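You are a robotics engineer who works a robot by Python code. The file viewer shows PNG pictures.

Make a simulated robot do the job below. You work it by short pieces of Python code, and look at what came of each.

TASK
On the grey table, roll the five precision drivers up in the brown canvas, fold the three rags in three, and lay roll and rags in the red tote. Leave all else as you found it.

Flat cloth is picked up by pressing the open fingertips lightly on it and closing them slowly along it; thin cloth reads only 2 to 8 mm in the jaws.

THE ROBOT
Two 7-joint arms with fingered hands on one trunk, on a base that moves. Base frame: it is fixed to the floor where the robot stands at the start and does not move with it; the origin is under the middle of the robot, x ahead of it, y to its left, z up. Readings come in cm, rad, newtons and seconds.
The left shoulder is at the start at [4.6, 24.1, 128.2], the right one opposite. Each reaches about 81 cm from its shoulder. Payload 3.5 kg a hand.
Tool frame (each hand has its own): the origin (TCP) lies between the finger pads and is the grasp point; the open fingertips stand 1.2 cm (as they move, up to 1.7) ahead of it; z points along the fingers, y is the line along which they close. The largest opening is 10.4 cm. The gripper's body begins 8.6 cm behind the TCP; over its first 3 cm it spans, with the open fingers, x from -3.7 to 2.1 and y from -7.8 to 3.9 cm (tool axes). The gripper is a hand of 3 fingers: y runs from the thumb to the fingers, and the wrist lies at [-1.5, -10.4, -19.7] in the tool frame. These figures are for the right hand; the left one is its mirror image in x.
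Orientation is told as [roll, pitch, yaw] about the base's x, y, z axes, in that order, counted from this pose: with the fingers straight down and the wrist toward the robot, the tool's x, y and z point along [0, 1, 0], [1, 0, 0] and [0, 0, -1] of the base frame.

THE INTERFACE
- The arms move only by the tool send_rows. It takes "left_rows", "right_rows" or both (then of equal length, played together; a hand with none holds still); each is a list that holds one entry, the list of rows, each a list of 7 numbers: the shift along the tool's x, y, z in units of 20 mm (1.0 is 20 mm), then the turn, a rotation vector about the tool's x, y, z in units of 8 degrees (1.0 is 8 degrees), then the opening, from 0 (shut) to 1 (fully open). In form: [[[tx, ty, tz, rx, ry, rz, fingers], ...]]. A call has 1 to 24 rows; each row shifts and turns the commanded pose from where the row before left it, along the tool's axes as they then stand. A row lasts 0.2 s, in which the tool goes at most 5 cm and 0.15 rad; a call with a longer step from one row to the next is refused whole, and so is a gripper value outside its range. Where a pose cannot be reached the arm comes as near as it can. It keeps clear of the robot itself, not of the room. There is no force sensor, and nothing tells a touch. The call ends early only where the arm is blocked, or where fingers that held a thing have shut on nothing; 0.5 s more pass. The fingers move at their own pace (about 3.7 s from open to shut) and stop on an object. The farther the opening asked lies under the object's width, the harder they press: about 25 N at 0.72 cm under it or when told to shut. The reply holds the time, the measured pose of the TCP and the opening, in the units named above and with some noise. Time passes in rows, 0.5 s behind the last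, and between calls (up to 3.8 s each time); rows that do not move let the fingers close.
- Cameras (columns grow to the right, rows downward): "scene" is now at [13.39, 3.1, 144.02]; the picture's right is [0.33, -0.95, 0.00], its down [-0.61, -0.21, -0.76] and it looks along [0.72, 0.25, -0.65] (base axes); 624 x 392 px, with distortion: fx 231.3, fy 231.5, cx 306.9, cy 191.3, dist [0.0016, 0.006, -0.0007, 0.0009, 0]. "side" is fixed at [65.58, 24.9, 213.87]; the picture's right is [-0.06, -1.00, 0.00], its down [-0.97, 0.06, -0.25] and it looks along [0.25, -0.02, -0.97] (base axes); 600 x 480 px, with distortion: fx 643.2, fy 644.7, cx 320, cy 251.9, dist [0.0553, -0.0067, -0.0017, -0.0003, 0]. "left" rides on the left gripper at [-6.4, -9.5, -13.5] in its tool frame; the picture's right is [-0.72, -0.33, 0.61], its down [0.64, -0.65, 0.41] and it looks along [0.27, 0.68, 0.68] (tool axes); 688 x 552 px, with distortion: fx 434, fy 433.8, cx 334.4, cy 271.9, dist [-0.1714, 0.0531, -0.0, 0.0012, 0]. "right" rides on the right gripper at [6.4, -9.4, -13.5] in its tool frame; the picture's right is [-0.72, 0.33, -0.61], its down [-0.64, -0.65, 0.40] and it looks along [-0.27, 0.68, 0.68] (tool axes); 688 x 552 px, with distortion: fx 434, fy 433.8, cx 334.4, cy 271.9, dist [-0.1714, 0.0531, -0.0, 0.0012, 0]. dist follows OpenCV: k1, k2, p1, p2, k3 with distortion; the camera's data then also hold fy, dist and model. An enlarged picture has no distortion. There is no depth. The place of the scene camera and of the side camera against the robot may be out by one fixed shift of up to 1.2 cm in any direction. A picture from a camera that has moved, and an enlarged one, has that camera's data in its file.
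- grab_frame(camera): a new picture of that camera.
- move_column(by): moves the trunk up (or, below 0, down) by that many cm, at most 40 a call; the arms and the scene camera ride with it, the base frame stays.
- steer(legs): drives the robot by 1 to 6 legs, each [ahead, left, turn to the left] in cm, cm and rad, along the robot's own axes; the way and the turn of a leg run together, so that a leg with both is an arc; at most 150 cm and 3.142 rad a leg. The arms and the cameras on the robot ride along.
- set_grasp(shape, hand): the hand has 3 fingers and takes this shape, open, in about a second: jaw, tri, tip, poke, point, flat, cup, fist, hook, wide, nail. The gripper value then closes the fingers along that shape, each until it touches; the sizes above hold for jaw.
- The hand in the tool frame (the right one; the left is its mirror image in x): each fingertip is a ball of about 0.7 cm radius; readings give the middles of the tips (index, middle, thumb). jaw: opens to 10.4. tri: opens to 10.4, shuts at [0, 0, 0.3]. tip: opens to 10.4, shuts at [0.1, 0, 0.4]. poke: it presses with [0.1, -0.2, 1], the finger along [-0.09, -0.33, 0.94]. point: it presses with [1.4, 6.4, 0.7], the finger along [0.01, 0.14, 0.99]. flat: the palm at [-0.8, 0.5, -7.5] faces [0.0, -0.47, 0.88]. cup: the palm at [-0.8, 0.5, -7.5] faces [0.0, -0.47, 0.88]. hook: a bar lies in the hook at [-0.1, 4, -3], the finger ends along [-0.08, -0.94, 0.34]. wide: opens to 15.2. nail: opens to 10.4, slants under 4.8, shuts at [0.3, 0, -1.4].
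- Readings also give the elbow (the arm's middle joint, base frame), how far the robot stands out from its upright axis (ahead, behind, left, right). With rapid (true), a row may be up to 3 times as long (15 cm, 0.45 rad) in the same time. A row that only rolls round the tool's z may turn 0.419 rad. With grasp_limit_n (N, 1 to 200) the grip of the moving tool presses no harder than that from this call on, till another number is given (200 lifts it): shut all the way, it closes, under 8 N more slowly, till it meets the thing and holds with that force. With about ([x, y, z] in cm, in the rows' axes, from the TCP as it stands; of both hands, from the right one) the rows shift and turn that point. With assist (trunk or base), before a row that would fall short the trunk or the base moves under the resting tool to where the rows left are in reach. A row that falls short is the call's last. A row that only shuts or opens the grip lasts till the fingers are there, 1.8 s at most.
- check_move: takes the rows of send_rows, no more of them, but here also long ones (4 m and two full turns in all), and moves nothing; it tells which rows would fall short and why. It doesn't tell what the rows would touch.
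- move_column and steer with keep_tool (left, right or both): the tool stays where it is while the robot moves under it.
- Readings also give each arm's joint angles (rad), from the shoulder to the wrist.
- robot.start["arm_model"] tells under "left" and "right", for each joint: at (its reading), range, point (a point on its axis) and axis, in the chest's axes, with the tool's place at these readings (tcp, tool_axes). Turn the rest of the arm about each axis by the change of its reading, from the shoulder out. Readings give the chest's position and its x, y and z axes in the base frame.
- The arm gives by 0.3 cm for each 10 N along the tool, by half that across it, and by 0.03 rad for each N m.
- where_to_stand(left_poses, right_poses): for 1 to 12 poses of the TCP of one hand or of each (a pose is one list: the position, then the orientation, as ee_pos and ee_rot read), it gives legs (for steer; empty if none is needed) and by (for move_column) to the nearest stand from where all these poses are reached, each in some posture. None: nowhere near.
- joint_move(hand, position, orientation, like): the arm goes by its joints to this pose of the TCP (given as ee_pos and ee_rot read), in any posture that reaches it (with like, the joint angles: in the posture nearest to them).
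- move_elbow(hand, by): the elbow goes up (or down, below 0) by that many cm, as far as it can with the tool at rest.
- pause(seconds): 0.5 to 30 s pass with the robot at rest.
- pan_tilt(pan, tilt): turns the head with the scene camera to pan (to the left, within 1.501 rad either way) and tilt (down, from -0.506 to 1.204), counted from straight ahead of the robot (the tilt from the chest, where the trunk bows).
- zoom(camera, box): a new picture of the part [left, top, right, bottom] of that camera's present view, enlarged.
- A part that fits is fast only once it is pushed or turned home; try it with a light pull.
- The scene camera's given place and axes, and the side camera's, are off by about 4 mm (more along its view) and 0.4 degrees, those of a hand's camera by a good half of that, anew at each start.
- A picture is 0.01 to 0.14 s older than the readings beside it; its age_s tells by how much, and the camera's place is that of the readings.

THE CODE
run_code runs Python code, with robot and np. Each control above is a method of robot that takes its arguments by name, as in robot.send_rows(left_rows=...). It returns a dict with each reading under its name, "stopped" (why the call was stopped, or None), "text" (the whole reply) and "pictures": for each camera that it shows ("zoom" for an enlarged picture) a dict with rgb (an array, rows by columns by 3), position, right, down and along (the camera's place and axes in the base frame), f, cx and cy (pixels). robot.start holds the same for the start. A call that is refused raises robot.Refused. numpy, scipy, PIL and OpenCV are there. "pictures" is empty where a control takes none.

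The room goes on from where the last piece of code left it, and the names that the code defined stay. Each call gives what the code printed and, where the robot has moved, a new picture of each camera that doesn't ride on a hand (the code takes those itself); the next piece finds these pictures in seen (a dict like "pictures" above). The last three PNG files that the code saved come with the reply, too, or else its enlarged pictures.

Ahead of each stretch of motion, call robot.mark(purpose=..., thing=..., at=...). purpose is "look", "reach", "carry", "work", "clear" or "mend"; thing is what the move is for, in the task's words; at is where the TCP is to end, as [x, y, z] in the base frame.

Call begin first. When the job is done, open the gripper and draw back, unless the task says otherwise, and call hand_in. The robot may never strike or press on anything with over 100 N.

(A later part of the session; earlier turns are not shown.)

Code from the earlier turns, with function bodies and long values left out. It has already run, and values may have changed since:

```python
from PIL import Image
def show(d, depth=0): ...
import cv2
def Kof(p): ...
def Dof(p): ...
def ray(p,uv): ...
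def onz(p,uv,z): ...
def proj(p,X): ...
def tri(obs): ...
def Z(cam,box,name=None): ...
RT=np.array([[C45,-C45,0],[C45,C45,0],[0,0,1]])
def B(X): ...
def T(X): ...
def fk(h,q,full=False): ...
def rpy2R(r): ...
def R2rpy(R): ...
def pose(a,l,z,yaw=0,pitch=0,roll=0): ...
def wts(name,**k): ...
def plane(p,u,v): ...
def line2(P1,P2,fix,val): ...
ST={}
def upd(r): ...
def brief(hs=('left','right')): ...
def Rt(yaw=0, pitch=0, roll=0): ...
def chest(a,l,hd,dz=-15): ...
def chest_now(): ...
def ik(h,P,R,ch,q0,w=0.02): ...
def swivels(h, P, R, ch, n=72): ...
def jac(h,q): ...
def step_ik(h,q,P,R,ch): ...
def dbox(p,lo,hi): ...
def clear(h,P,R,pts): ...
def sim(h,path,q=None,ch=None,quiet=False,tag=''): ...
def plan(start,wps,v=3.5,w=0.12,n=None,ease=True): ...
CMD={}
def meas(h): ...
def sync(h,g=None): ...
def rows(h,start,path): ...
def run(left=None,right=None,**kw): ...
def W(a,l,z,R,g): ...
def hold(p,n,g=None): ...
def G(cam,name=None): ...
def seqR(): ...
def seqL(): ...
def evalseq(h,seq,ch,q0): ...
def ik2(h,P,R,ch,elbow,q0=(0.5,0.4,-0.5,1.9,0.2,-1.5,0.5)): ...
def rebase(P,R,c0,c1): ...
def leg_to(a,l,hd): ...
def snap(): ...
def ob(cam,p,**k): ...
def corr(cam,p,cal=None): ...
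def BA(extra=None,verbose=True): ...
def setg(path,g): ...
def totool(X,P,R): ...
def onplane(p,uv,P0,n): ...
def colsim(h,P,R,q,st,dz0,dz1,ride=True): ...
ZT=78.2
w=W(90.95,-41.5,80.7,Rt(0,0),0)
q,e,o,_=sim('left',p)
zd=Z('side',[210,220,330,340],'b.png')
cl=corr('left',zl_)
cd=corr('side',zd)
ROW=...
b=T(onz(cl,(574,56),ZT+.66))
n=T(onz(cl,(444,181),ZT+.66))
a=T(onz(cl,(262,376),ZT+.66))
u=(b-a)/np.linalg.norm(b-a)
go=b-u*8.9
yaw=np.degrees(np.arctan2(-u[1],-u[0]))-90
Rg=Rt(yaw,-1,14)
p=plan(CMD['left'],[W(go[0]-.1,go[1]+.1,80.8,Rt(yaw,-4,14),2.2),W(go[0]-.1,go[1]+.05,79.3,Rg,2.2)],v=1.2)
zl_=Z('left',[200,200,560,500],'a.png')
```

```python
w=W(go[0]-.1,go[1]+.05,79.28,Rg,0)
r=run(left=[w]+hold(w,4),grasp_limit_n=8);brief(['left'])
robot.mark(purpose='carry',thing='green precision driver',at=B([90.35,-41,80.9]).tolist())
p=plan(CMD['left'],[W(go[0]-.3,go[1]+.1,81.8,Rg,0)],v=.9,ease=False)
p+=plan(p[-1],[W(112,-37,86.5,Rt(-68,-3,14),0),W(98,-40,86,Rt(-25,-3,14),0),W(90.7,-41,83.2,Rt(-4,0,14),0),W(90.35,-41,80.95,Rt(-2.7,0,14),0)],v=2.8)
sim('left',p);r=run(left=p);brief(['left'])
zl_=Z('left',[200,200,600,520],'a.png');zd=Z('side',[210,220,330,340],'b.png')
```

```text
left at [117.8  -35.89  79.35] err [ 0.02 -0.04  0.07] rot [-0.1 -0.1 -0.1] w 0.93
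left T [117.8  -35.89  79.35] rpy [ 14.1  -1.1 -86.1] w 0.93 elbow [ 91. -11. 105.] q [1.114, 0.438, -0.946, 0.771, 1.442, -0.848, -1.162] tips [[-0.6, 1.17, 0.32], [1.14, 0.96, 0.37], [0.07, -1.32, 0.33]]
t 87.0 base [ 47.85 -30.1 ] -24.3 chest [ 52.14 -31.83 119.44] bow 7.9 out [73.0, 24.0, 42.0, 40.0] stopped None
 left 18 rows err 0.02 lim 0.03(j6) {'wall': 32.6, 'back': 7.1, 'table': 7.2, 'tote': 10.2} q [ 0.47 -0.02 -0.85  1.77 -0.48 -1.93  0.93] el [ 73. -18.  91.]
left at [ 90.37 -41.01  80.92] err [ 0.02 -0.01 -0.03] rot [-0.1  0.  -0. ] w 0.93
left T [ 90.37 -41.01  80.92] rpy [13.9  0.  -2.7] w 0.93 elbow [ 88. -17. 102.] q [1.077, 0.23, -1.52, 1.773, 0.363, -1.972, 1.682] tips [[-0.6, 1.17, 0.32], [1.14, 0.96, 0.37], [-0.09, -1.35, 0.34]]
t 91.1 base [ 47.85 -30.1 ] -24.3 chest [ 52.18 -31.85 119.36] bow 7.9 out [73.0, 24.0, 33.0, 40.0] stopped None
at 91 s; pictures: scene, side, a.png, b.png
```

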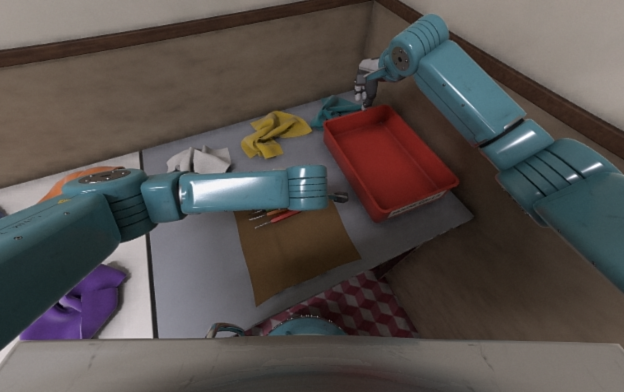

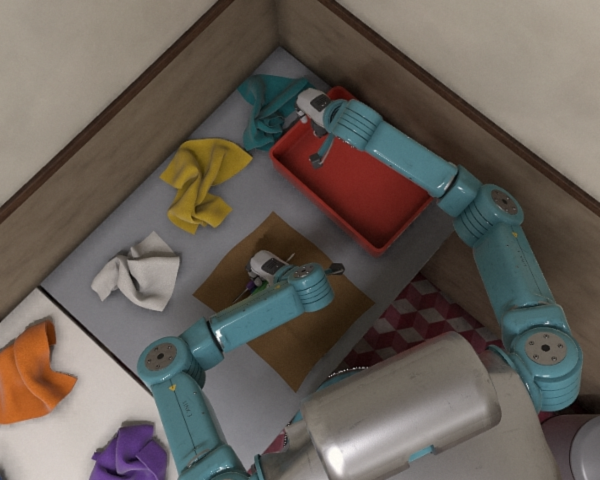

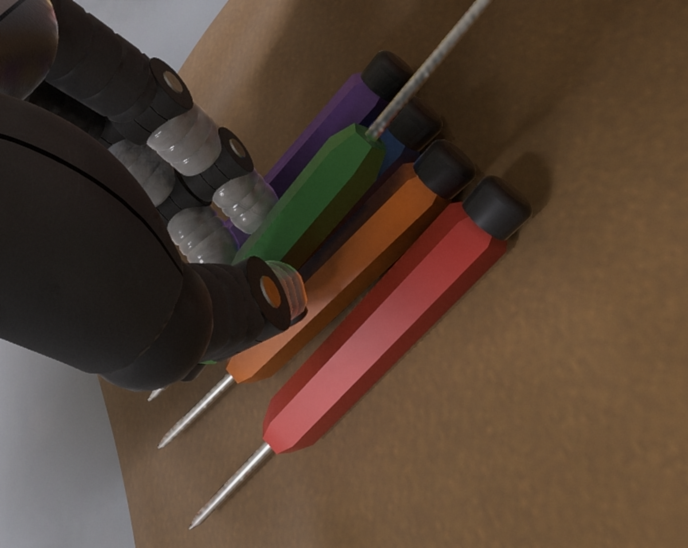

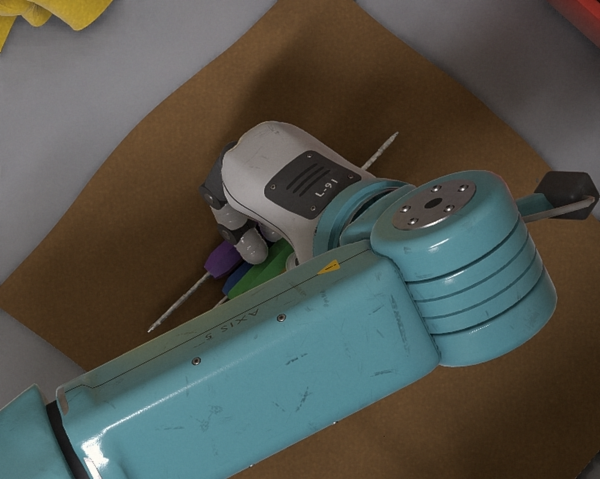

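```python
robot.mark(purpose='clear',thing='green precision driver',at=B([96,-37,87]).tolist())
w=W(90.35,-41,80.85,Rt(-2.7,0,14),0)
r=run(left=[w]+hold(w,1,1.9))
p=plan(CMD['left'],[W(90.6,-41,83.5,Rt(-3,-2,12),2.0),W(99,-38,87,Rt(-18,-6,-3),2.0)],v=2.5)
r=run(left=p);brief()
zd=Z('side',[180,195,390,400],'a.png');zs=Z('scene',[215,150,375,310],'b.png')
```

```text
left at [ 90.37 -41.    80.82] err [ 0.02  0.   -0.03] rot [-0.1  0.1 -0.1] w 1.78
left at [ 99.   -38.02  87.06] err [ 0.   -0.02  0.06] rot [ 0.1 -0.   0.1] w 1.89
left T [ 99.   -38.02  87.06] rpy [ -2.9  -6.  -17.9] w 1.89 elbow [ 91.  -4. 107.] q [1.164, 0.695, -1.428, 2.059, 0.365, -1.447, 1.504] tips [[-0.59, 1.7, 0.38], [1.15, 1.7, 0.38], [-0.12, -1.7, 0.28]]
right T [102.98 -70.    92.99] rpy [ -0.1  -4.8 -14.2] w 2.29 elbow [ 64. -73. 105.] q [1.147, 0.351, -0.838, 1.316, 0.564, -1.216, 0.497] tips [[0.64, 1.76, 0.37], [-1.05, 1.96, 0.42], [-0.02, -1.85, 0.27]]
t 94.2 base [ 47.85 -30.1 ] -24.3 chest [ 52.14 -31.85 119.49] bow 7.8 out [73.0, 24.0, 48.0, 40.0] stopped None
at 94 s; pictures: scene, side, a.png, b.png
```

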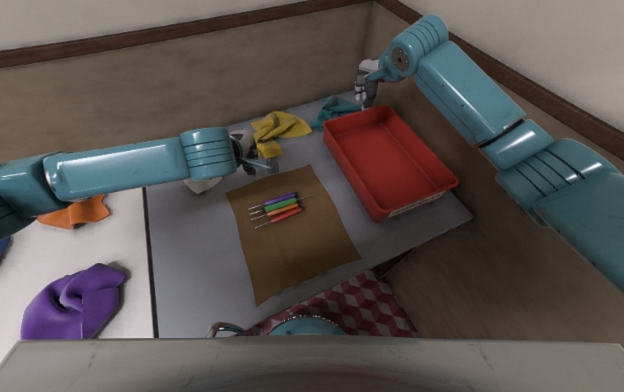

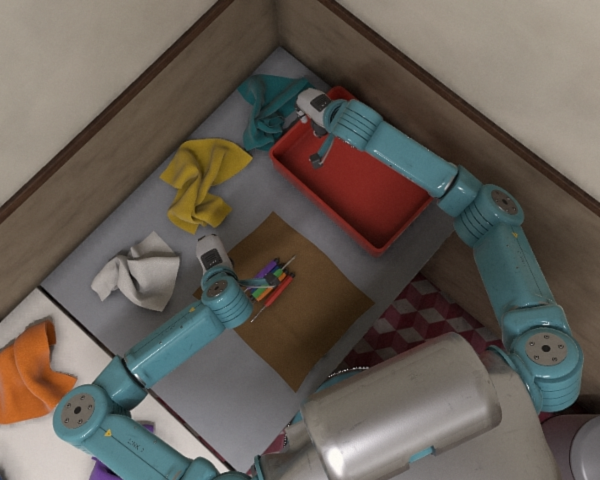

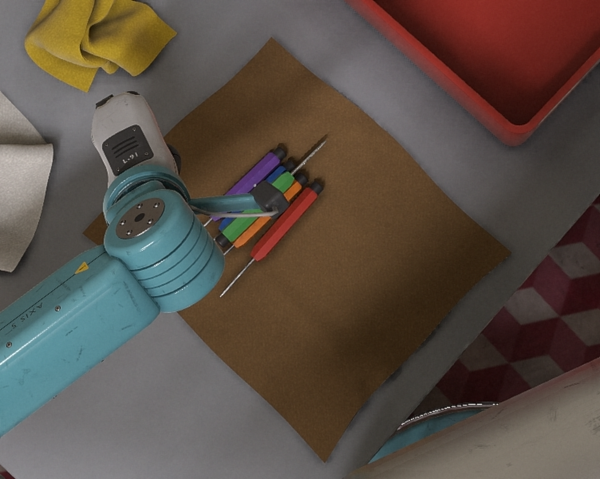

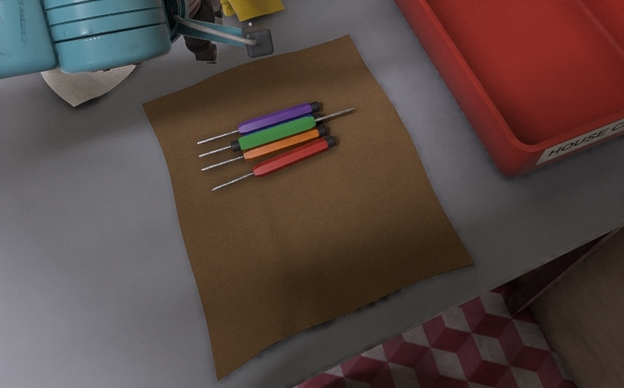

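```python
def topmap(p,a0,a1,l0,l1,z,s=20,name=None,grid=5,marks=()):
    A=np.arange(a1,a0,-1/s);L=np.arange(l1,l0,-1/s)
    aa,ll=np.meshgrid(A,L,indexing='ij');X=B(np.stack([aa,ll,np.full_like(aa,z)],-1).reshape(-1,3))
    uv=proj(p,X).reshape(len(A),len(L),2).astype(np.float32)
    im=cv2.remap(np.ascontiguousarray(p['rgb']),uv[...,0],uv[...,1],cv2.INTER_CUBIC)
    raw=im.copy();im=np.clip((im/255.)**.75*255,0,255).astype(np.uint8)
    if grid:
        for a in np.arange(np.ceil(a0/grid)*grid,a1,grid):
            y=int(round((a1-a)*s));cv2.putText(im,'%d'%a,(2,y-2),0,.4,(255,255,255),1)
            for l in np.arange(np.ceil(l0/grid)*grid,l1,grid):
                x=int(round((l1-l)*s));cv2.drawMarker(im,(x,y),(255,255,255),0,7,1)
        for l in np.arange(np.ceil(l0/grid)*grid,l1,grid): cv2.putText(im,'%d'%l,(int((l1-l)*s)-12,12),0,.4,(255,255,255),1)
    for m in marks: cv2.circle(im,(int((l1-m[1])*s),int((a1-m[0])*s)),4,(255,0,255),1)
    if name: Image.fromarray(im).save(name)
    return im
def ZB(cam,a0,a1,l0,l1,z=None,name=None):
    z=ZT if z is None else z
    p=corr(cam,G(cam));uv=proj(p,B([[a,l,z] for a in (a0,a1) for l in (l0,l1)]))
    H,Wd=p['rgb'].shape[:2];lo=np.clip(uv.min(0),0,[Wd,H]);hi=np.clip(uv.max(0),0,[Wd,H])
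    return corr(cam,Z(cam,[lo[0],lo[1],hi[0],hi[1]],name))
topmap(corr('scene',zs),66,106,-60,-22,ZT+.15,18,'a.png')
for st in [(39,-34,-12),(38,-36,-8),(40,-33,-14)]:
    ch=chest(*st,-9);print(st)
    P1,R1=rebase(*meas('right'),chest_now(),ch)
    seq=[(P1,R1,0),W(98.5,-48.8,79.4,Rt(10,0,6),0),W(92,-48.8,84,Rt(10,-25,6),0),W(84,-48.8,81.5,Rt(10,-42,6),0),W(87,-42.5,86,Rt(0,0,15),0),W(87,-42.5,79.5,Rt(0,0,15),0),W(85,-42,81.5,Rt(0,-45,0),0),W(87,-42,81,Rt(0,35,0),0),W(85,-42,81.5,Rt(0,-45,0),0)]
    o,O,els=evalseq('right',seq,ch,ST['right_joint angles']);print(' R',P1,o,O,els.round(0).tolist())
    P1,R1=rebase(*meas('left'),chest_now(),ch)
    seq=[(P1,R1,0),W(98.5,-33.8,79.4,Rt(-10,0,-6),0),W(92,-33.8,84,Rt(-10,-25,-6),0),W(84,-33.8,81.5,Rt(-10,-42,-6),0),W(87,-37,81,Rt(0,35,-20),0),W(85,-37,81.5,Rt(0,-40,-20),0)]
    o,O,els=evalseq('left',seq,ch,ST['left_joint angles']);print(' L',P1,o,O,els.round(0).tolist())
```

```text
(39, -34, -12)
 R [101.8  -61.56  92.37] [0.0, 0.0, 0.0, 0.0, 0.0, 0.0, 0.0, 0.0] {'wall': 6.9, 'back': 28.9, 'table': 4.0, 'tote': 3.9} [[64.0, -73.0, 105.0], [64.0, -66.0, 100.0], [53.0, -72.0, 94.0], [39.0, -69.0, 90.0], [56.0, -65.0, 94.0], [54.0, -65.0, 92.0], [43.0, -62.0, 89.0], [64.0, -54.0, 100.0], [43.0, -62.0, 89.0]]
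 L [ 91.07 -31.14  86.57] [0.0, 0.0, 0.0, 0.0, 0.0] {'wall': 44.2, 'back': 30.0, 'table': 5.3, 'tote': 20.5} [[76.0, 0.0, 106.0], [77.0, -4.0, 105.0], [73.0, 0.0, 102.0], [68.0, -0.0, 97.0], [75.0, -4.0, 103.0], [67.0, -2.0, 96.0]]
(38, -36, -8)
 R [102.57 -59.11  92.37] [0.0, 0.0, 0.0, 0.0, 0.0, 0.0, 0.0, 0.0] {'wall': 5.4, 'back': 28.2, 'table': 4.0, 'tote': 3.9} [[66.0, -73.0, 105.0], [64.0, -68.0, 100.0], [54.0, -73.0, 94.0], [40.0, -70.0, 90.0], [57.0, -66.0, 94.0], [55.0, -66.0, 92.0], [45.0, -64.0, 89.0], [65.0, -55.0, 100.0], [45.0, -64.0, 89.0]]
 L [ 89.75 -29.51  86.57] [0.0, 0.0, 0.0, 0.0, 0.0] {'wall': 44.2, 'back': 30.0, 'table': 5.3, 'tote': 20.5} [[72.0, 1.0, 106.0], [74.0, -5.0, 105.0], [70.0, -0.0, 102.0], [64.0, 0.0, 97.0], [73.0, -6.0, 103.0], [64.0, -2.0, 96.0]]
(40, -33, -14)
 R [101.8  -62.73  92.37] [0.0, 0.0, 0.0, 0.0, 0.0, 0.0, 0.0, 0.0] {'wall': 7.4, 'back': 28.9, 'table': 4.0, 'tote': 3.9} [[64.0, -72.0, 105.0], [63.0, -66.0, 100.0], [52.0, -71.0, 94.0], [39.0, -68.0, 91.0], [56.0, -65.0, 94.0], [54.0, -65.0, 92.0], [42.0, -61.0, 89.0], [64.0, -54.0, 100.0], [42.0, -61.0, 89.0]]
 L [ 92.14 -31.96  86.57] [0.0, 0.0, 0.0, 0.0, 0.0] {'wall': 44.2, 'back': 30.0, 'table': 5.3, 'tote': 20.5} [[78.0, 0.0, 106.0], [78.0, -3.0, 105.0], [75.0, 0.0, 102.0], [70.0, -0.0, 97.0], [77.0, -3.0, 102.0], [70.0, -2.0, 96.0]]
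at 94 s; pictures: a.png
```

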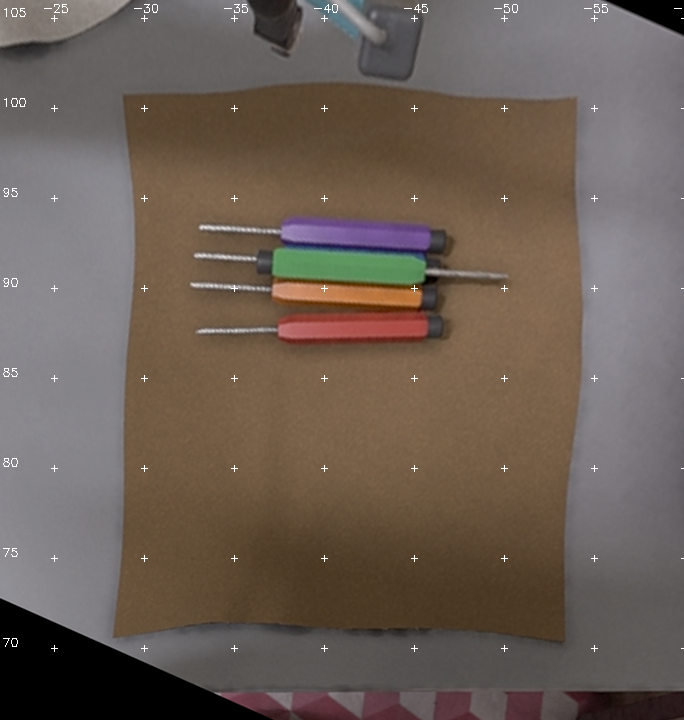

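```python
robot.mark(purpose='reach',thing='brown canvas',at=B([98.2,-48.8,79.2]).tolist())
r=upd(robot.steer(legs=[leg_to(39,-34,-12)]));brief();sync('left');sync('right')
RL=Rt(-8,-1.5,-6);RR=Rt(8,-1.5,6)
pl=plan(CMD['left'],[W(97.8,-33.6,82.5,RL,2.2),W(98.25,-33.7,79.18,RL,2.2)],n=11)
pr_=plan(CMD['right'],[W(99,-52,87.5,Rt(5,-2,4),2.2),W(98,-49,82.5,RR,2.2),W(98.0,-48.9,79.18,RR,2.2)],n=11)
sim('left',pl);sim('right',pr_)
r=run(left=pl,right=pr_);brief()
zl_=Z('left',[160,170,560,490],'a.png');zr=Z('right',[130,170,530,490],'b.png')
```

```text
left T [ 90.52 -30.93  87.06] rpy [-2.9 -6.  -5.7] w 1.89 elbow [ 75.   1. 107.] q [1.162, 0.696, -1.428, 2.061, 0.363, -1.449, 1.506] tips [[-0.59, 1.7, 0.38], [1.15, 1.7, 0.38], [-0.12, -1.7, 0.28]]
right T [101.11 -61.4   93.04] rpy [-0.1 -4.8 -2.1] w 2.29 elbow [ 64. -72. 105.] q [1.147, 0.351, -0.838, 1.316, 0.564, -1.216, 0.497] tips [[0.64, 1.76, 0.37], [-1.05, 1.96, 0.42], [-0.02, -1.85, 0.27]]
t 95.6 base [ 38.57 -33.69] -12.1 chest [ 43.42 -34.72 119.49] bow 7.8 out [73.0, 24.0, 48.0, 40.0] stopped None
 left 11 rows err 0.02 lim 0.49(j4) {'wall': 45.4, 'back': 30.7, 'table': 11.8, 'tote': 21.9} q [ 1.13  0.53 -1.43  1.51  0.46 -1.04  1.33] el [ 76.  -4. 105.]
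 right 11 rows err 0.02 lim 0.56(j2) {'wall': 6.9, 'back': 29.4, 'table': 11.8, 'tote': 7.3} q [ 0.96  0.16 -0.95  1.14  0.53 -0.94  0.47] el [ 62. -66. 100.]
left at [ 98.24 -33.72  79.27] err [-0.01 -0.02  0.09] rot [ 0.1  0.1 -0.1] w 2.18
right at [ 98.04 -48.87  79.32] err [0.04 0.03 0.14] rot [-0.  -0.4 -0.2] w 2.29
left T [ 98.24 -33.72  79.27] rpy [-5.9 -1.4 -8.1] w 2.18 elbow [ 76.  -4. 105.] q [1.129, 0.524, -1.419, 1.511, 0.459, -1.044, 1.319] tips [[-0.58, 1.85, 0.37], [1.16, 1.81, 0.43], [0.03, -1.95, 0.28]]
right T [ 98.04 -48.87  79.32] rpy [ 5.9 -1.9  7.8] w 2.29 elbow [ 62. -66. 100.] q [0.944, 0.152, -0.929, 1.141, 0.511, -0.942, 0.459] tips [[0.64, 1.76, 0.37], [-1.13, 1.72, 0.41], [-0.12, -1.85, 0.31]]
t 98.3 base [ 38.52 -33.7 ] -12.1 chest [ 43.36 -34.72 119.54] bow 7.8 out [67.0, 24.0, 44.0, 34.0] stopped None
at 98 s; pictures: scene, side, a.png, b.png
```

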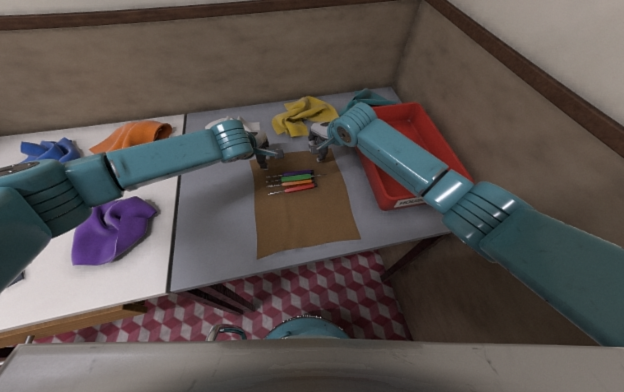

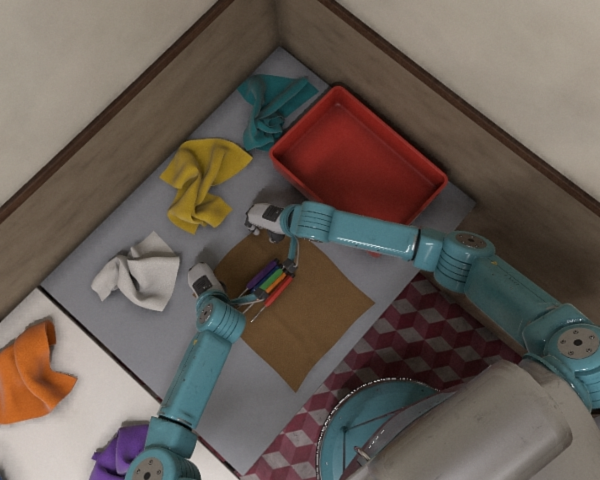

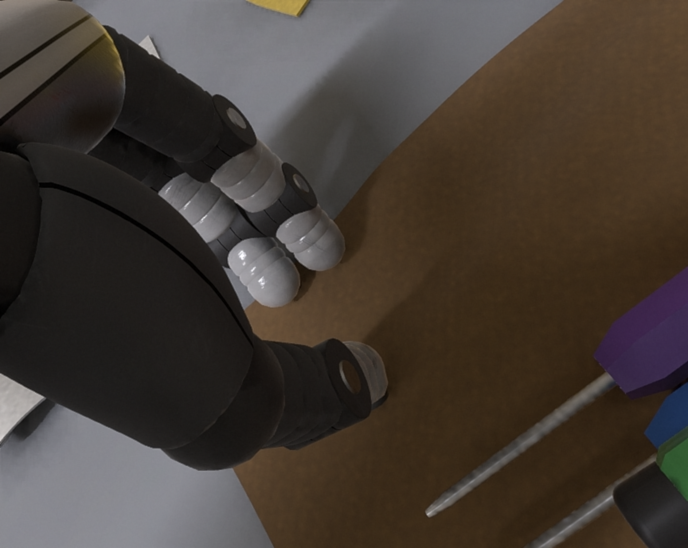

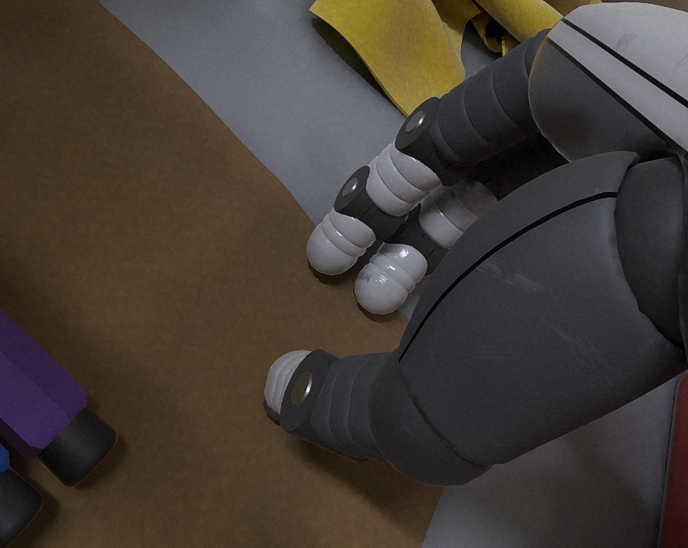

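```python
wl=W(98.25,-33.7,79.1,RL,0);wr=W(98.0,-48.9,79.14,RR,0)
r=run(left=[W(98.25,-33.7,79.1,RL,2.2)]+hold(wl,7),right=[W(98.0,-48.9,79.14,RR,2.2)]+hold(wr,7),grasp_limit_n=7);brief()
zl_=Z('left',[160,170,560,490],'a.png');zr=Z('right',[130,170,530,490],'b.png');zs=Z('scene',[235,115,365,210],'c.png')
```

```text
left at [ 98.2  -33.84  79.32] err [-0.05 -0.14  0.22] rot [-0.1  0.1 -0.2] w 0.0
right at [ 98.   -48.77  79.31] err [-0.    0.13  0.17] rot [ 0.2 -0.1 -0.1] w 0.0
left T [ 98.2  -33.84  79.32] rpy [-6.1 -1.4 -8.2] w 0.0 elbow [ 76.  -4. 105.] q [1.129, 0.522, -1.419, 1.511, 0.461, -1.044, 1.318] tips [[-0.69, 0.36, 0.46], [1.14, 0.33, 0.45], [-0.07, -0.9, 0.38]]
right T [ 98.   -48.77  79.31] rpy [ 6.2 -1.6  7.9] w 0.0 elbow [ 62. -66. 100.] q [0.946, 0.15, -0.927, 1.136, 0.522, -0.942, 0.452] tips [[0.6, 0.46, 0.52], [-1.05, 0.5, 0.31], [-0.02, -0.82, 0.36]]
t 101.6 base [ 38.53 -33.71] -12.1 chest [ 43.34 -34.71 119.53] bow 7.8 out [66.0, 24.0, 44.0, 34.0] stopped None
at 102 s; pictures: scene, side, a.png, b.png, c.png
```

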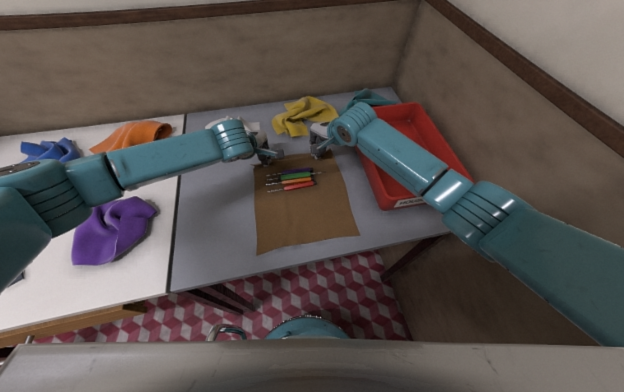

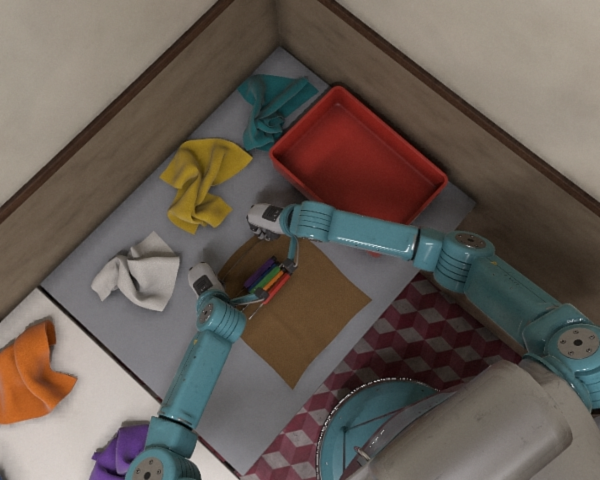

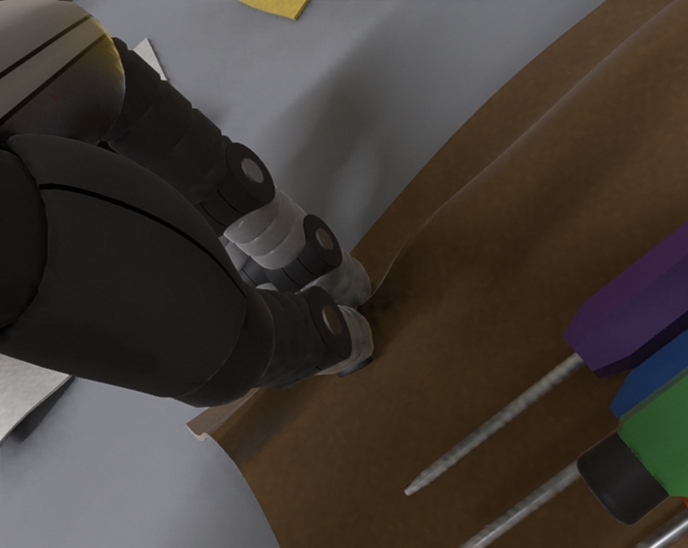

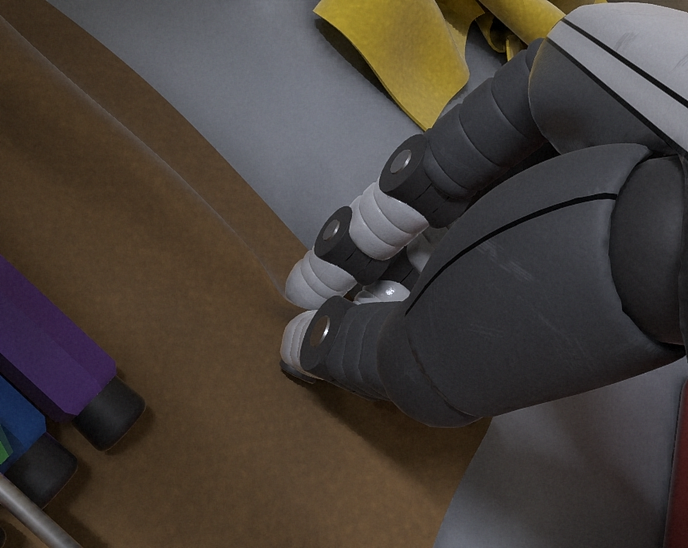

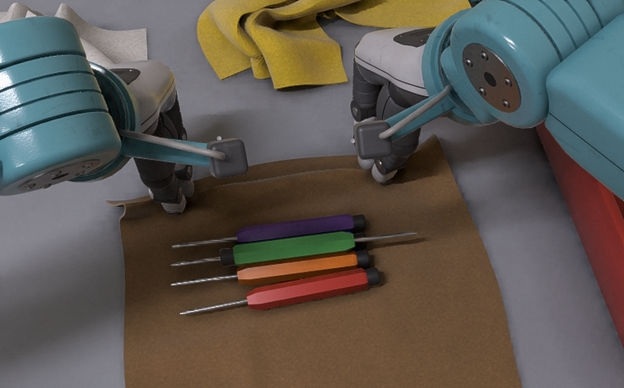

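```python
robot.mark(purpose='work',thing='brown canvas',at=B([85.5,-48.8,82]).tolist())
def both(pts,l0=-33.8,l1=-48.8,yaw=8,roll=6,g=0):
    return [W(a+.12,l0,z,Rt(-yaw,p,-roll),g) for a,z,p in pts],[W(a-.12,l1,z,Rt(yaw,p,roll),g) for a,z,p in pts]
wl,wr=both([(97.6,81.6,-7),(94.5,84,-18),(90.5,84.2,-28)])
pl=plan(CMD['left'],wl,n=9);pr_=plan(CMD['right'],wr,n=9)
sim('left',pl);sim('right',pr_)
r=run(left=pl,right=pr_,grasp_limit_n=15);brief()
zl_=G('left','a.png');zr=G('right','b.png');zs=Z('scene',[235,130,375,230],'c.png')
```

```text
left 9 rows err 0.02 lim 0.50(j4) {'wall': 45.4, 'back': 31.2, 'table': 11.8, 'tote': 22.0} q [ 0.93  0.64 -1.51  2.01 -0.32 -1.35  1.68] el [ 72.  -0. 101.]
 right 9 rows err 0.01 lim 0.57(j2) {'wall': 7.7, 'back': 31.5, 'table': 11.8, 'tote': 6.9} q [ 0.51  0.41 -0.84  1.83 -0.04 -0.76  0.76] el [ 50. -71.  93.]
left at [ 90.64 -33.81  84.17] err [ 0.02 -0.01 -0.03] rot [-0.1  0.2 -0. ] w 0.0
right at [ 90.41 -48.82  84.23] err [ 0.03 -0.02  0.03] rot [-0.2  0.3 -0.2] w 0.0
left T [ 90.64 -33.81  84.17] rpy [ -6.1 -27.8  -8. ] w 0.0 elbow [ 72.  -0. 101.] q [0.934, 0.642, -1.518, 2.018, -0.314, -1.353, 1.686] tips [[-1.17, 0.11, 0.39], [1.17, 0.06, 0.31], [-0.13, -0.6, 0.34]]
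right T [ 90.41 -48.82  84.23] rpy [  5.8 -27.7   7.9] w 0.0 elbow [ 50. -71.  94.] q [0.524, 0.417, -0.85, 1.841, -0.044, -0.777, 0.775] tips [[0.52, 0.52, 0.54], [-0.96, 0.38, 0.28], [-0.13, -0.7, 0.28]]
t 104.6 base [ 38.52 -33.7 ] -12.1 chest [ 43.44 -34.73 119.47] bow 7.9 out [57.0, 24.0, 46.0, 41.0] stopped None
at 105 s; pictures: scene, side, a.png, b.png, c.png
```

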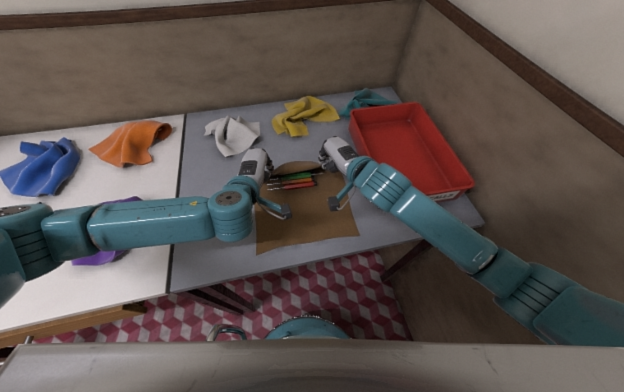

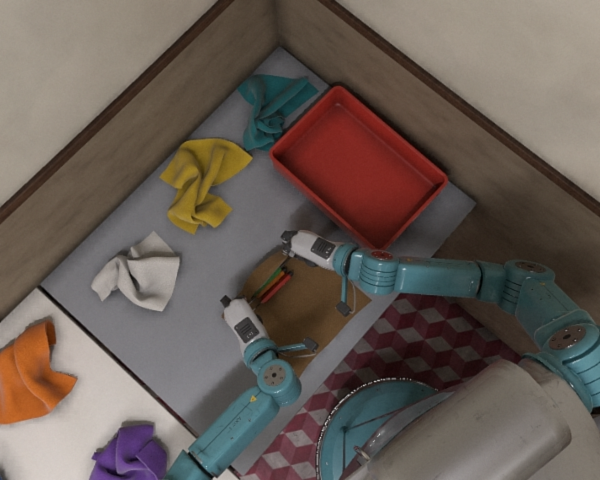

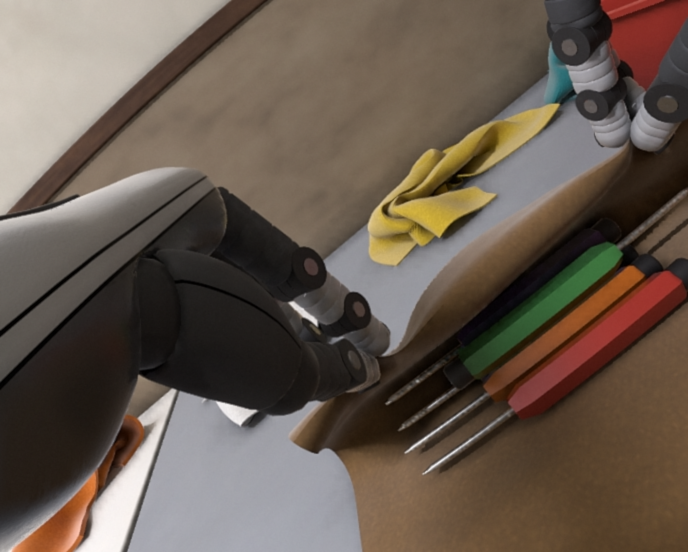

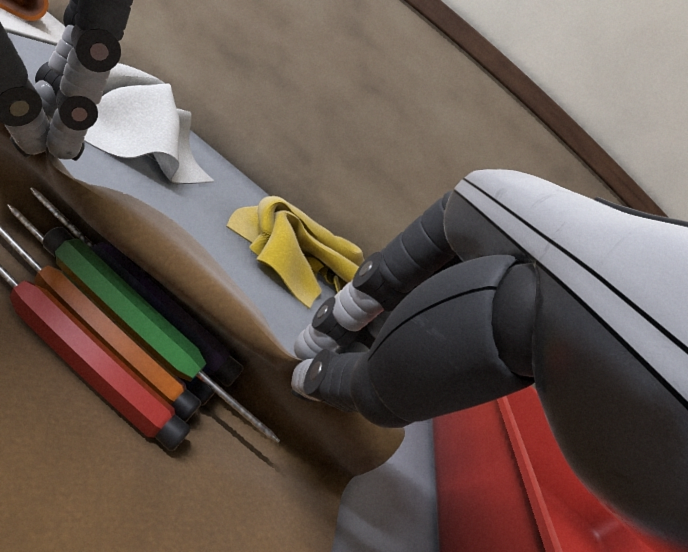

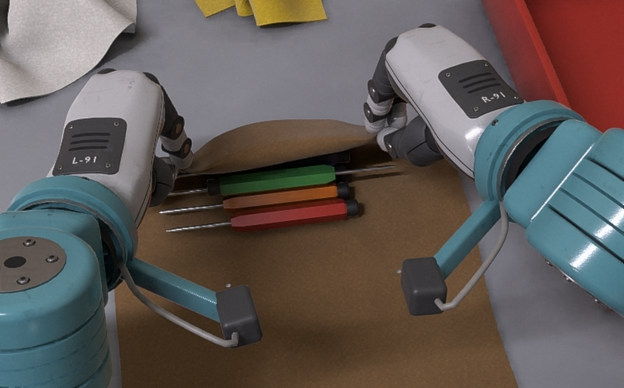

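```python
wl,wr=both([(87,83.3,-35),(84.3,81.3,-38)],l0=-33.7,l1=-48.9)
pl=plan(CMD['left'],wl,n=7);pr_=plan(CMD['right'],wr,n=7)
sim('left',pl);sim('right',pr_)
r=run(left=pl,right=pr_,grasp_limit_n=10);brief()
zl_=G('left','a.png');zr=G('right','b.png');zs=Z('scene',[235,140,375,240],'c.png')
```

```text
left 7 rows err 0.01 lim 0.47(j4) {'wall': 46.0, 'back': 45.0, 'table': 6.2, 'tote': 22.1} q [ 0.76  0.6  -1.66  2.01 -0.74 -1.49  1.82] el [68. -1. 97.]
 right 7 rows err 0.02 lim 0.58(j4) {'wall': 7.4, 'back': 45.2, 'table': 6.2, 'tote': 4.7} q [ 0.15  0.42 -0.72  1.92 -0.47 -0.47  0.91] el [ 41. -70.  91.]
left at [ 84.44 -33.71  81.28] err [ 0.02 -0.01 -0.02] rot [-0.1  0.  -0.1] w 0.0
right at [ 84.21 -48.87  81.31] err [0.03 0.03 0.01] rot [ 0.1  0.3 -0. ] w 0.0
left T [ 84.44 -33.71  81.28] rpy [ -6.1 -38.   -8.1] w 0.0 elbow [68. -0. 97.] q [0.754, 0.6, -1.658, 2.011, -0.747, -1.484, 1.817] tips [[-0.6, 0.17, 0.38], [1.22, 0.33, 0.44], [0.15, -0.58, 0.46]]
right T [ 84.21 -48.87  81.31] rpy [  6.1 -37.7   7.9] w 0.0 elbow [ 41. -69.  91.] q [0.152, 0.414, -0.71, 1.923, -0.45, -0.48, 0.89] tips [[0.85, 0.5, 0.51], [-1.03, 0.42, 0.24], [0.04, -0.76, 0.4]]
t 106.5 base [ 38.53 -33.71] -12.1 chest [ 43.44 -34.73 119.42] bow 7.9 out [51.0, 24.0, 45.0, 42.0] stopped None
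at 106 s; pictures: scene, side, a.png, b.png, c.png
```

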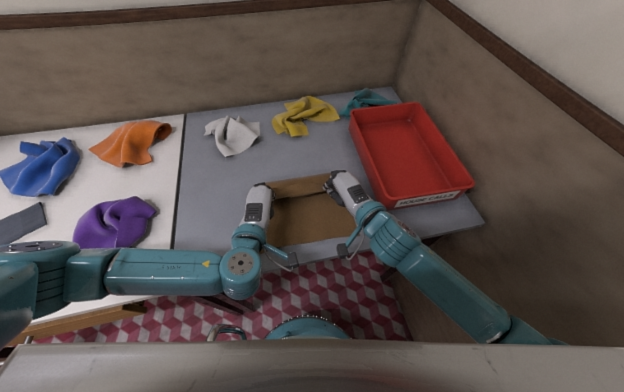

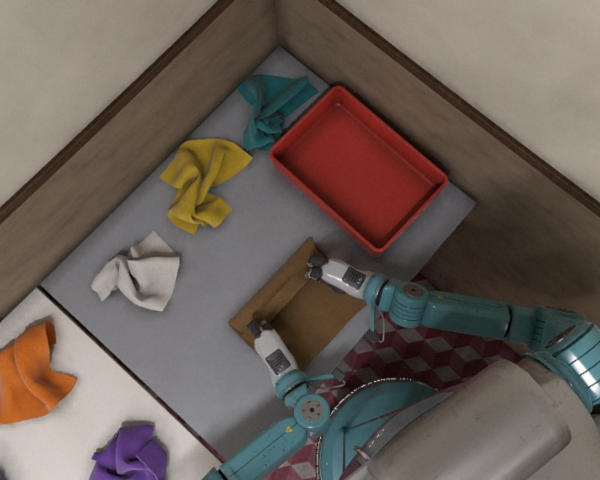

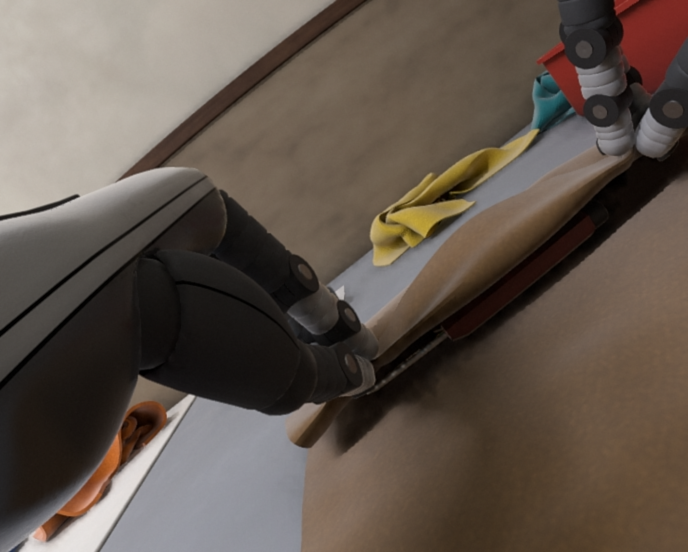

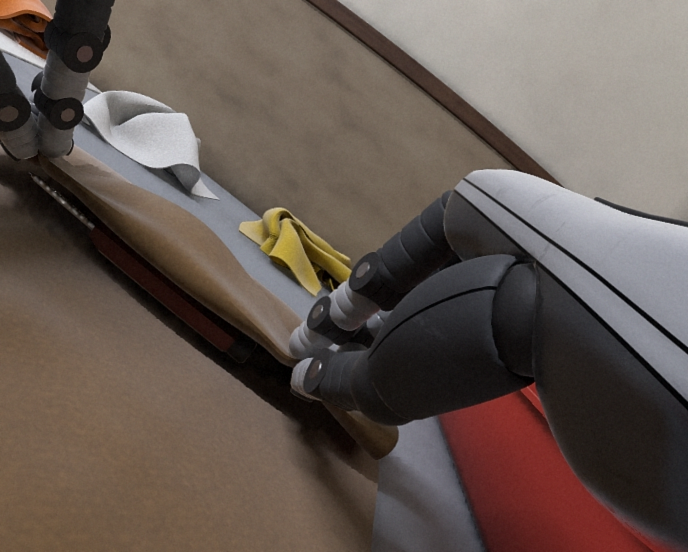

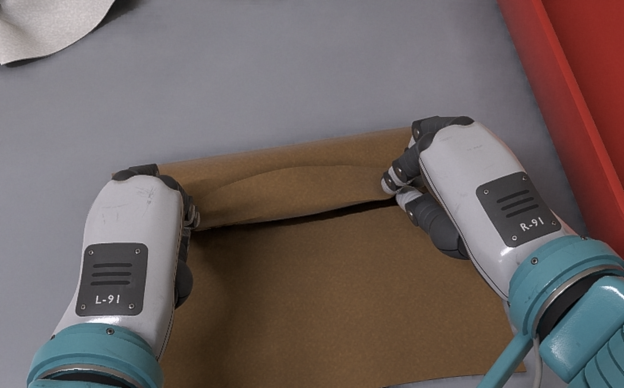

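```python
cl=corr('left',zl_);cr=corr('right',zr)
print('red neck',T(tri([(cl,(446,334)),(cr,(93,234))])[0]),'cap',T(tri([(cl,(606,215)),(cr,(248,357))])[0]))
print('hem top',[T(onplane(cl,uv,np.array([0,-41,0]),np.array([0,1,0]))@RT.T) for uv in [(470,212),(490,270),(520,225)]])
cs=ZB('scene',64,98,-60,-22);a=topmap(cs,64,98,-60,-22,ZT+1,16)
cd=ZB('side',64,98,-60,-22);b=topmap(cd,64,98,-60,-22,ZT+1,16)
Image.fromarray(np.hstack([a,b])).save('a.png')
Z('left',[270,100,660,470],'b.png');
```

```text
red neck [ 86.31 -37.39  78.64] cap [ 85.99 -46.55  78.59]
hem top [array([ 84.53, -41.  ,  82.88]), array([ 87.58, -41.  ,  79.37]), array([ 80.71, -41.  ,  82.4 ])]
at 106 s; pictures: a.png, b.png
```

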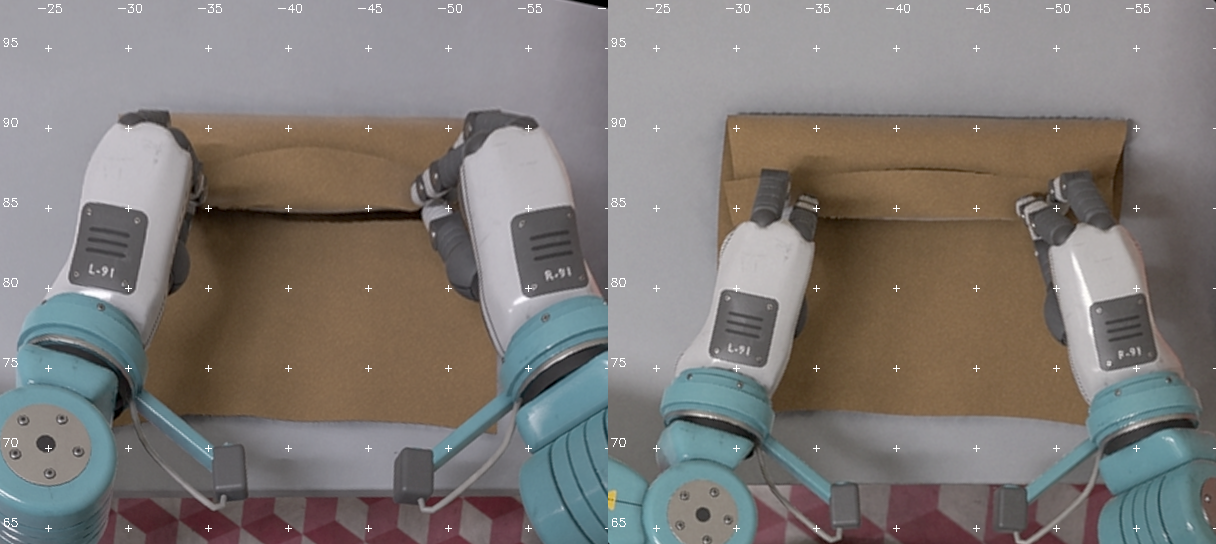

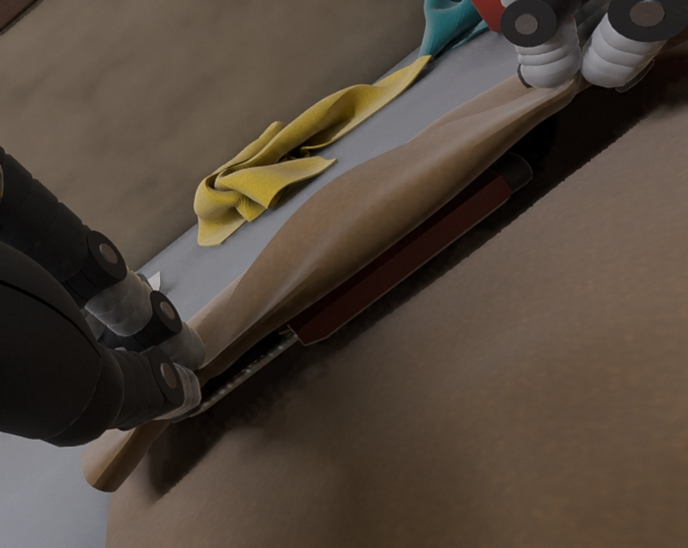

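```python
wl,wr=both([(83.6,80.2,-30)],l0=-33.7,l1=-48.9)
r=run(left=plan(CMD['left'],wl,n=4),right=plan(CMD['right'],wr,n=4))
robot.mark(purpose='clear',thing='brown canvas',at=B([86,-44,87]).tolist())
r=run(left=hold(CMD['left'],1,2.0),right=hold(CMD['right'],1,2.0))
pl=plan(CMD['left'],[W(83.5,-33.3,83.5,Rt(-10,-30,-6),2.2),W(86,-24,86,Rt(-45,-25,-3),2.2)],n=10)
pr_=plan(CMD['right'],[W(83.3,-48.6,83.5,Rt(8,-28,6),2.6),W(86.5,-42.5,86.5,Rt(2,5,2),6.5)],n=10)
sim('left',pl);sim('right',pr_)
r=run(left=pl,right=pr_);brief()
zl_=G('left','a.png');zr=G('right','b.png');zs=Z('scene',[235,140,375,240],'c.png')
```

```text
left at [ 83.76 -33.71  80.14] err [ 0.04 -0.01 -0.06] rot [-0.2 -0.1 -0.2] w 0.0
right at [ 83.5  -48.87  80.21] err [0.02 0.03 0.01] rot [ 0.2  0.1 -0.1] w 0.0
left at [ 83.77 -33.67  80.14] err [ 0.05  0.03 -0.06] rot [-0.1 -0.1 -0.1] w 2.11
right at [ 83.51 -48.89  80.22] err [0.03 0.01 0.02] rot [ 0.3  0.  -0.1] w 2.04
 left 10 rows err 0.02 lim 0.22(j4) {'wall': 46.3, 'back': 43.5, 'table': 8.6, 'tote': 22.9} q [ 1.1   1.26 -1.67  2.19 -0.31 -0.41  1.55] el [ 66.  13. 112.]
 right 10 rows err 0.01 lim 0.38(j6) {'wall': 6.4, 'back': 41.2, 'table': 8.7, 'tote': 5.9} q [ 0.77  0.07 -0.86  1.74  0.22 -1.62  0.7 ] el [ 59. -63.  96.]
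left at [ 86.08 -24.01  85.89] err [ 0.08 -0.01 -0.11] rot [ 0.2  0.1 -0.2] w 1.92
right at [ 86.56 -42.44  86.46] err [ 0.06  0.06 -0.04] rot [ 0.2 -0.   0.1] w 6.47
left T [ 86.08 -24.01  85.89] rpy [ -2.9 -24.8 -45.2] w 1.92 elbow [ 66.  13. 112.] q [1.087, 1.251, -1.653, 2.182, -0.291, -0.405, 1.529] tips [[-0.54, 1.74, 0.38], [1.05, 1.78, 0.45], [0.03, -1.93, 0.36]]
right T [ 86.56 -42.44  86.46] rpy [2.2 5.  2.1] w 6.47 elbow [ 59. -63.  96.] q [0.771, 0.072, -0.862, 1.735, 0.225, -1.618, 0.702] tips [[0.63, 3.97, 0.5], [-1.05, 3.95, 0.39], [-0.09, -4.02, 0.27]]
t 111.7 base [ 38.52 -33.7 ] -12.1 chest [ 43.42 -34.74 119.5 ] bow 7.8 out [56.0, 24.0, 58.0, 31.0] stopped None
at 112 s; pictures: scene, side, a.png, b.png, c.png
```

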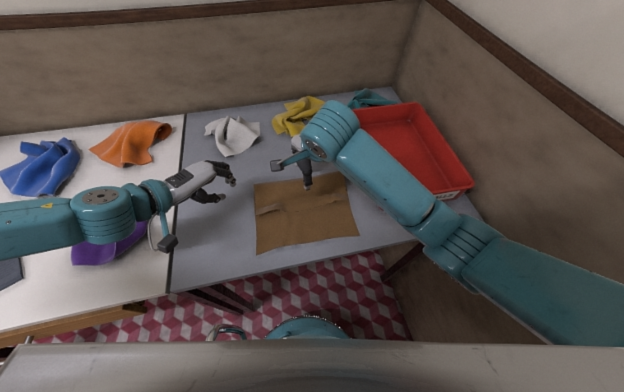

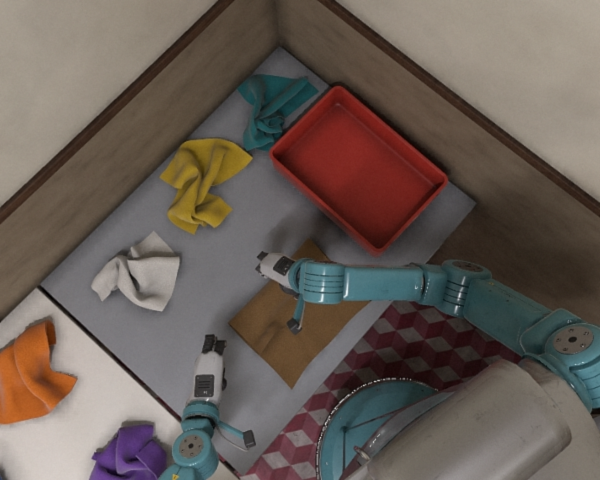

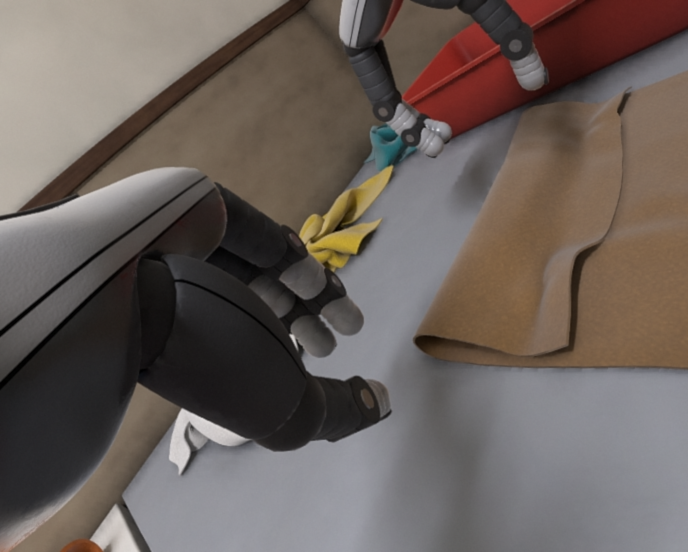

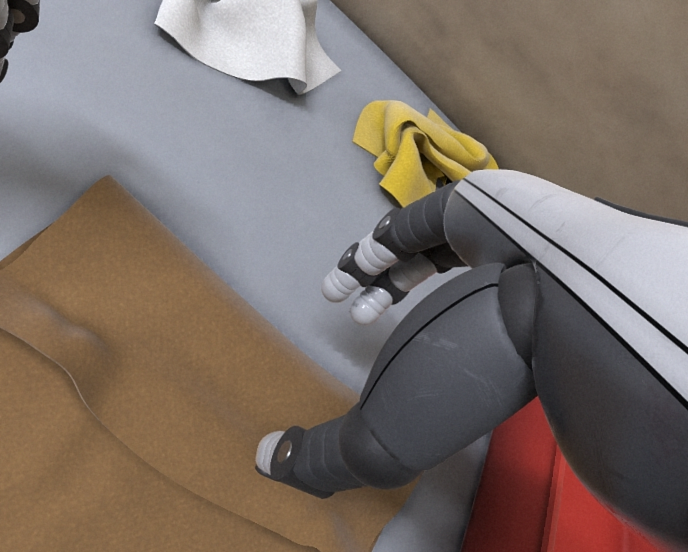

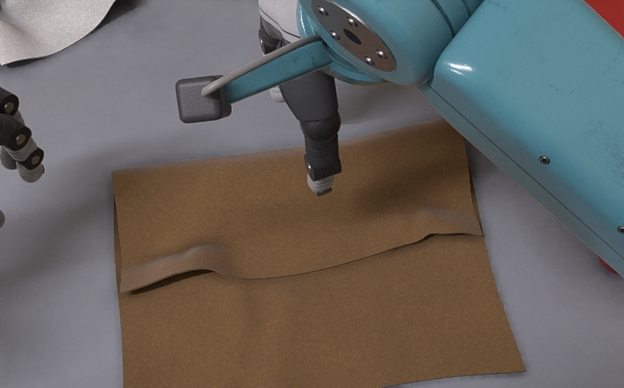

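```python
def maps(a0=64,a1=98,l0=-60,l1=-22,z=None,s=16,name='a.png',cams=('scene','side')):
    z=ZT+.3 if z is None else z;ims=[];out=[]
    for c in cams:
        p=ZB(c,a0,a1,l0,l1);out.append(p);ims.append(topmap(p,a0,a1,l0,l1,z,s))
    Image.fromarray(np.hstack(ims)).save(name);return out
maps()
zl2=Z('left',[380,70,688,390],'b.png');cl=corr('left',zl_);cr=corr('right',zr)
def onl(p,uv,l): return onplane(p,uv,np.array([0,l,0.]),np.array([0,1.,0]))
def ona(p,uv,a): return onplane(p,uv,np.array([a,0,0.]),np.array([1.,0,0]))
print([onl(cl,uv,-29.2) for uv in [(416,340),(440,337),(480,348),(520,355),(570,347),(440,358)]])
# far silhouette of the packet at the middle, from both hand cameras
for uv in [(470,235),(490,195),(505,160)]: print('L',[T(onz(cl,uv,z)) for z in (79.5,80.5,81.2)])
for uv in [(230,283),(290,340),(340,383)]: print('R',[T(onz(cr,uv,z)) for z in (79.5,80.5,81.2)])
```

```text
[array([ 89.81, -29.2 ,  80.36]), array([ 87.85, -29.2 ,  80.53]), array([ 85.89, -29.2 ,  79.47]), array([ 83.89, -29.2 ,  78.81]), array([ 81.08, -29.2 ,  79.34]), array([ 89.29, -29.2 ,  78.59])]
L [array([ 90.63, -39.16,  79.5 ]), array([ 89.37, -37.74,  80.5 ]), array([ 88.5 , -36.75,  81.2 ])]
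L [array([ 90.48, -43.63,  79.5 ]), array([ 89.24, -41.91,  80.5 ]), array([ 88.37, -40.71,  81.2 ])]
L [array([ 90.58, -48.33,  79.5 ]), array([ 89.34, -46.3 ,  80.5 ]), array([ 88.46, -44.88,  81.2 ])]
R [array([ 90.69, -38.17,  79.5 ]), array([ 90.11, -38.11,  80.5 ]), array([ 89.71, -38.06,  81.2 ])]
R [array([ 90.33, -42.89,  79.5 ]), array([ 89.76, -42.6 ,  80.5 ]), array([ 89.37, -42.4 ,  81.2 ])]
R [array([ 90.19, -46.93,  79.5 ]), array([ 89.63, -46.46,  80.5 ]), array([ 89.24, -46.12,  81.2 ])]
at 112 s; pictures: a.png, b.png
```

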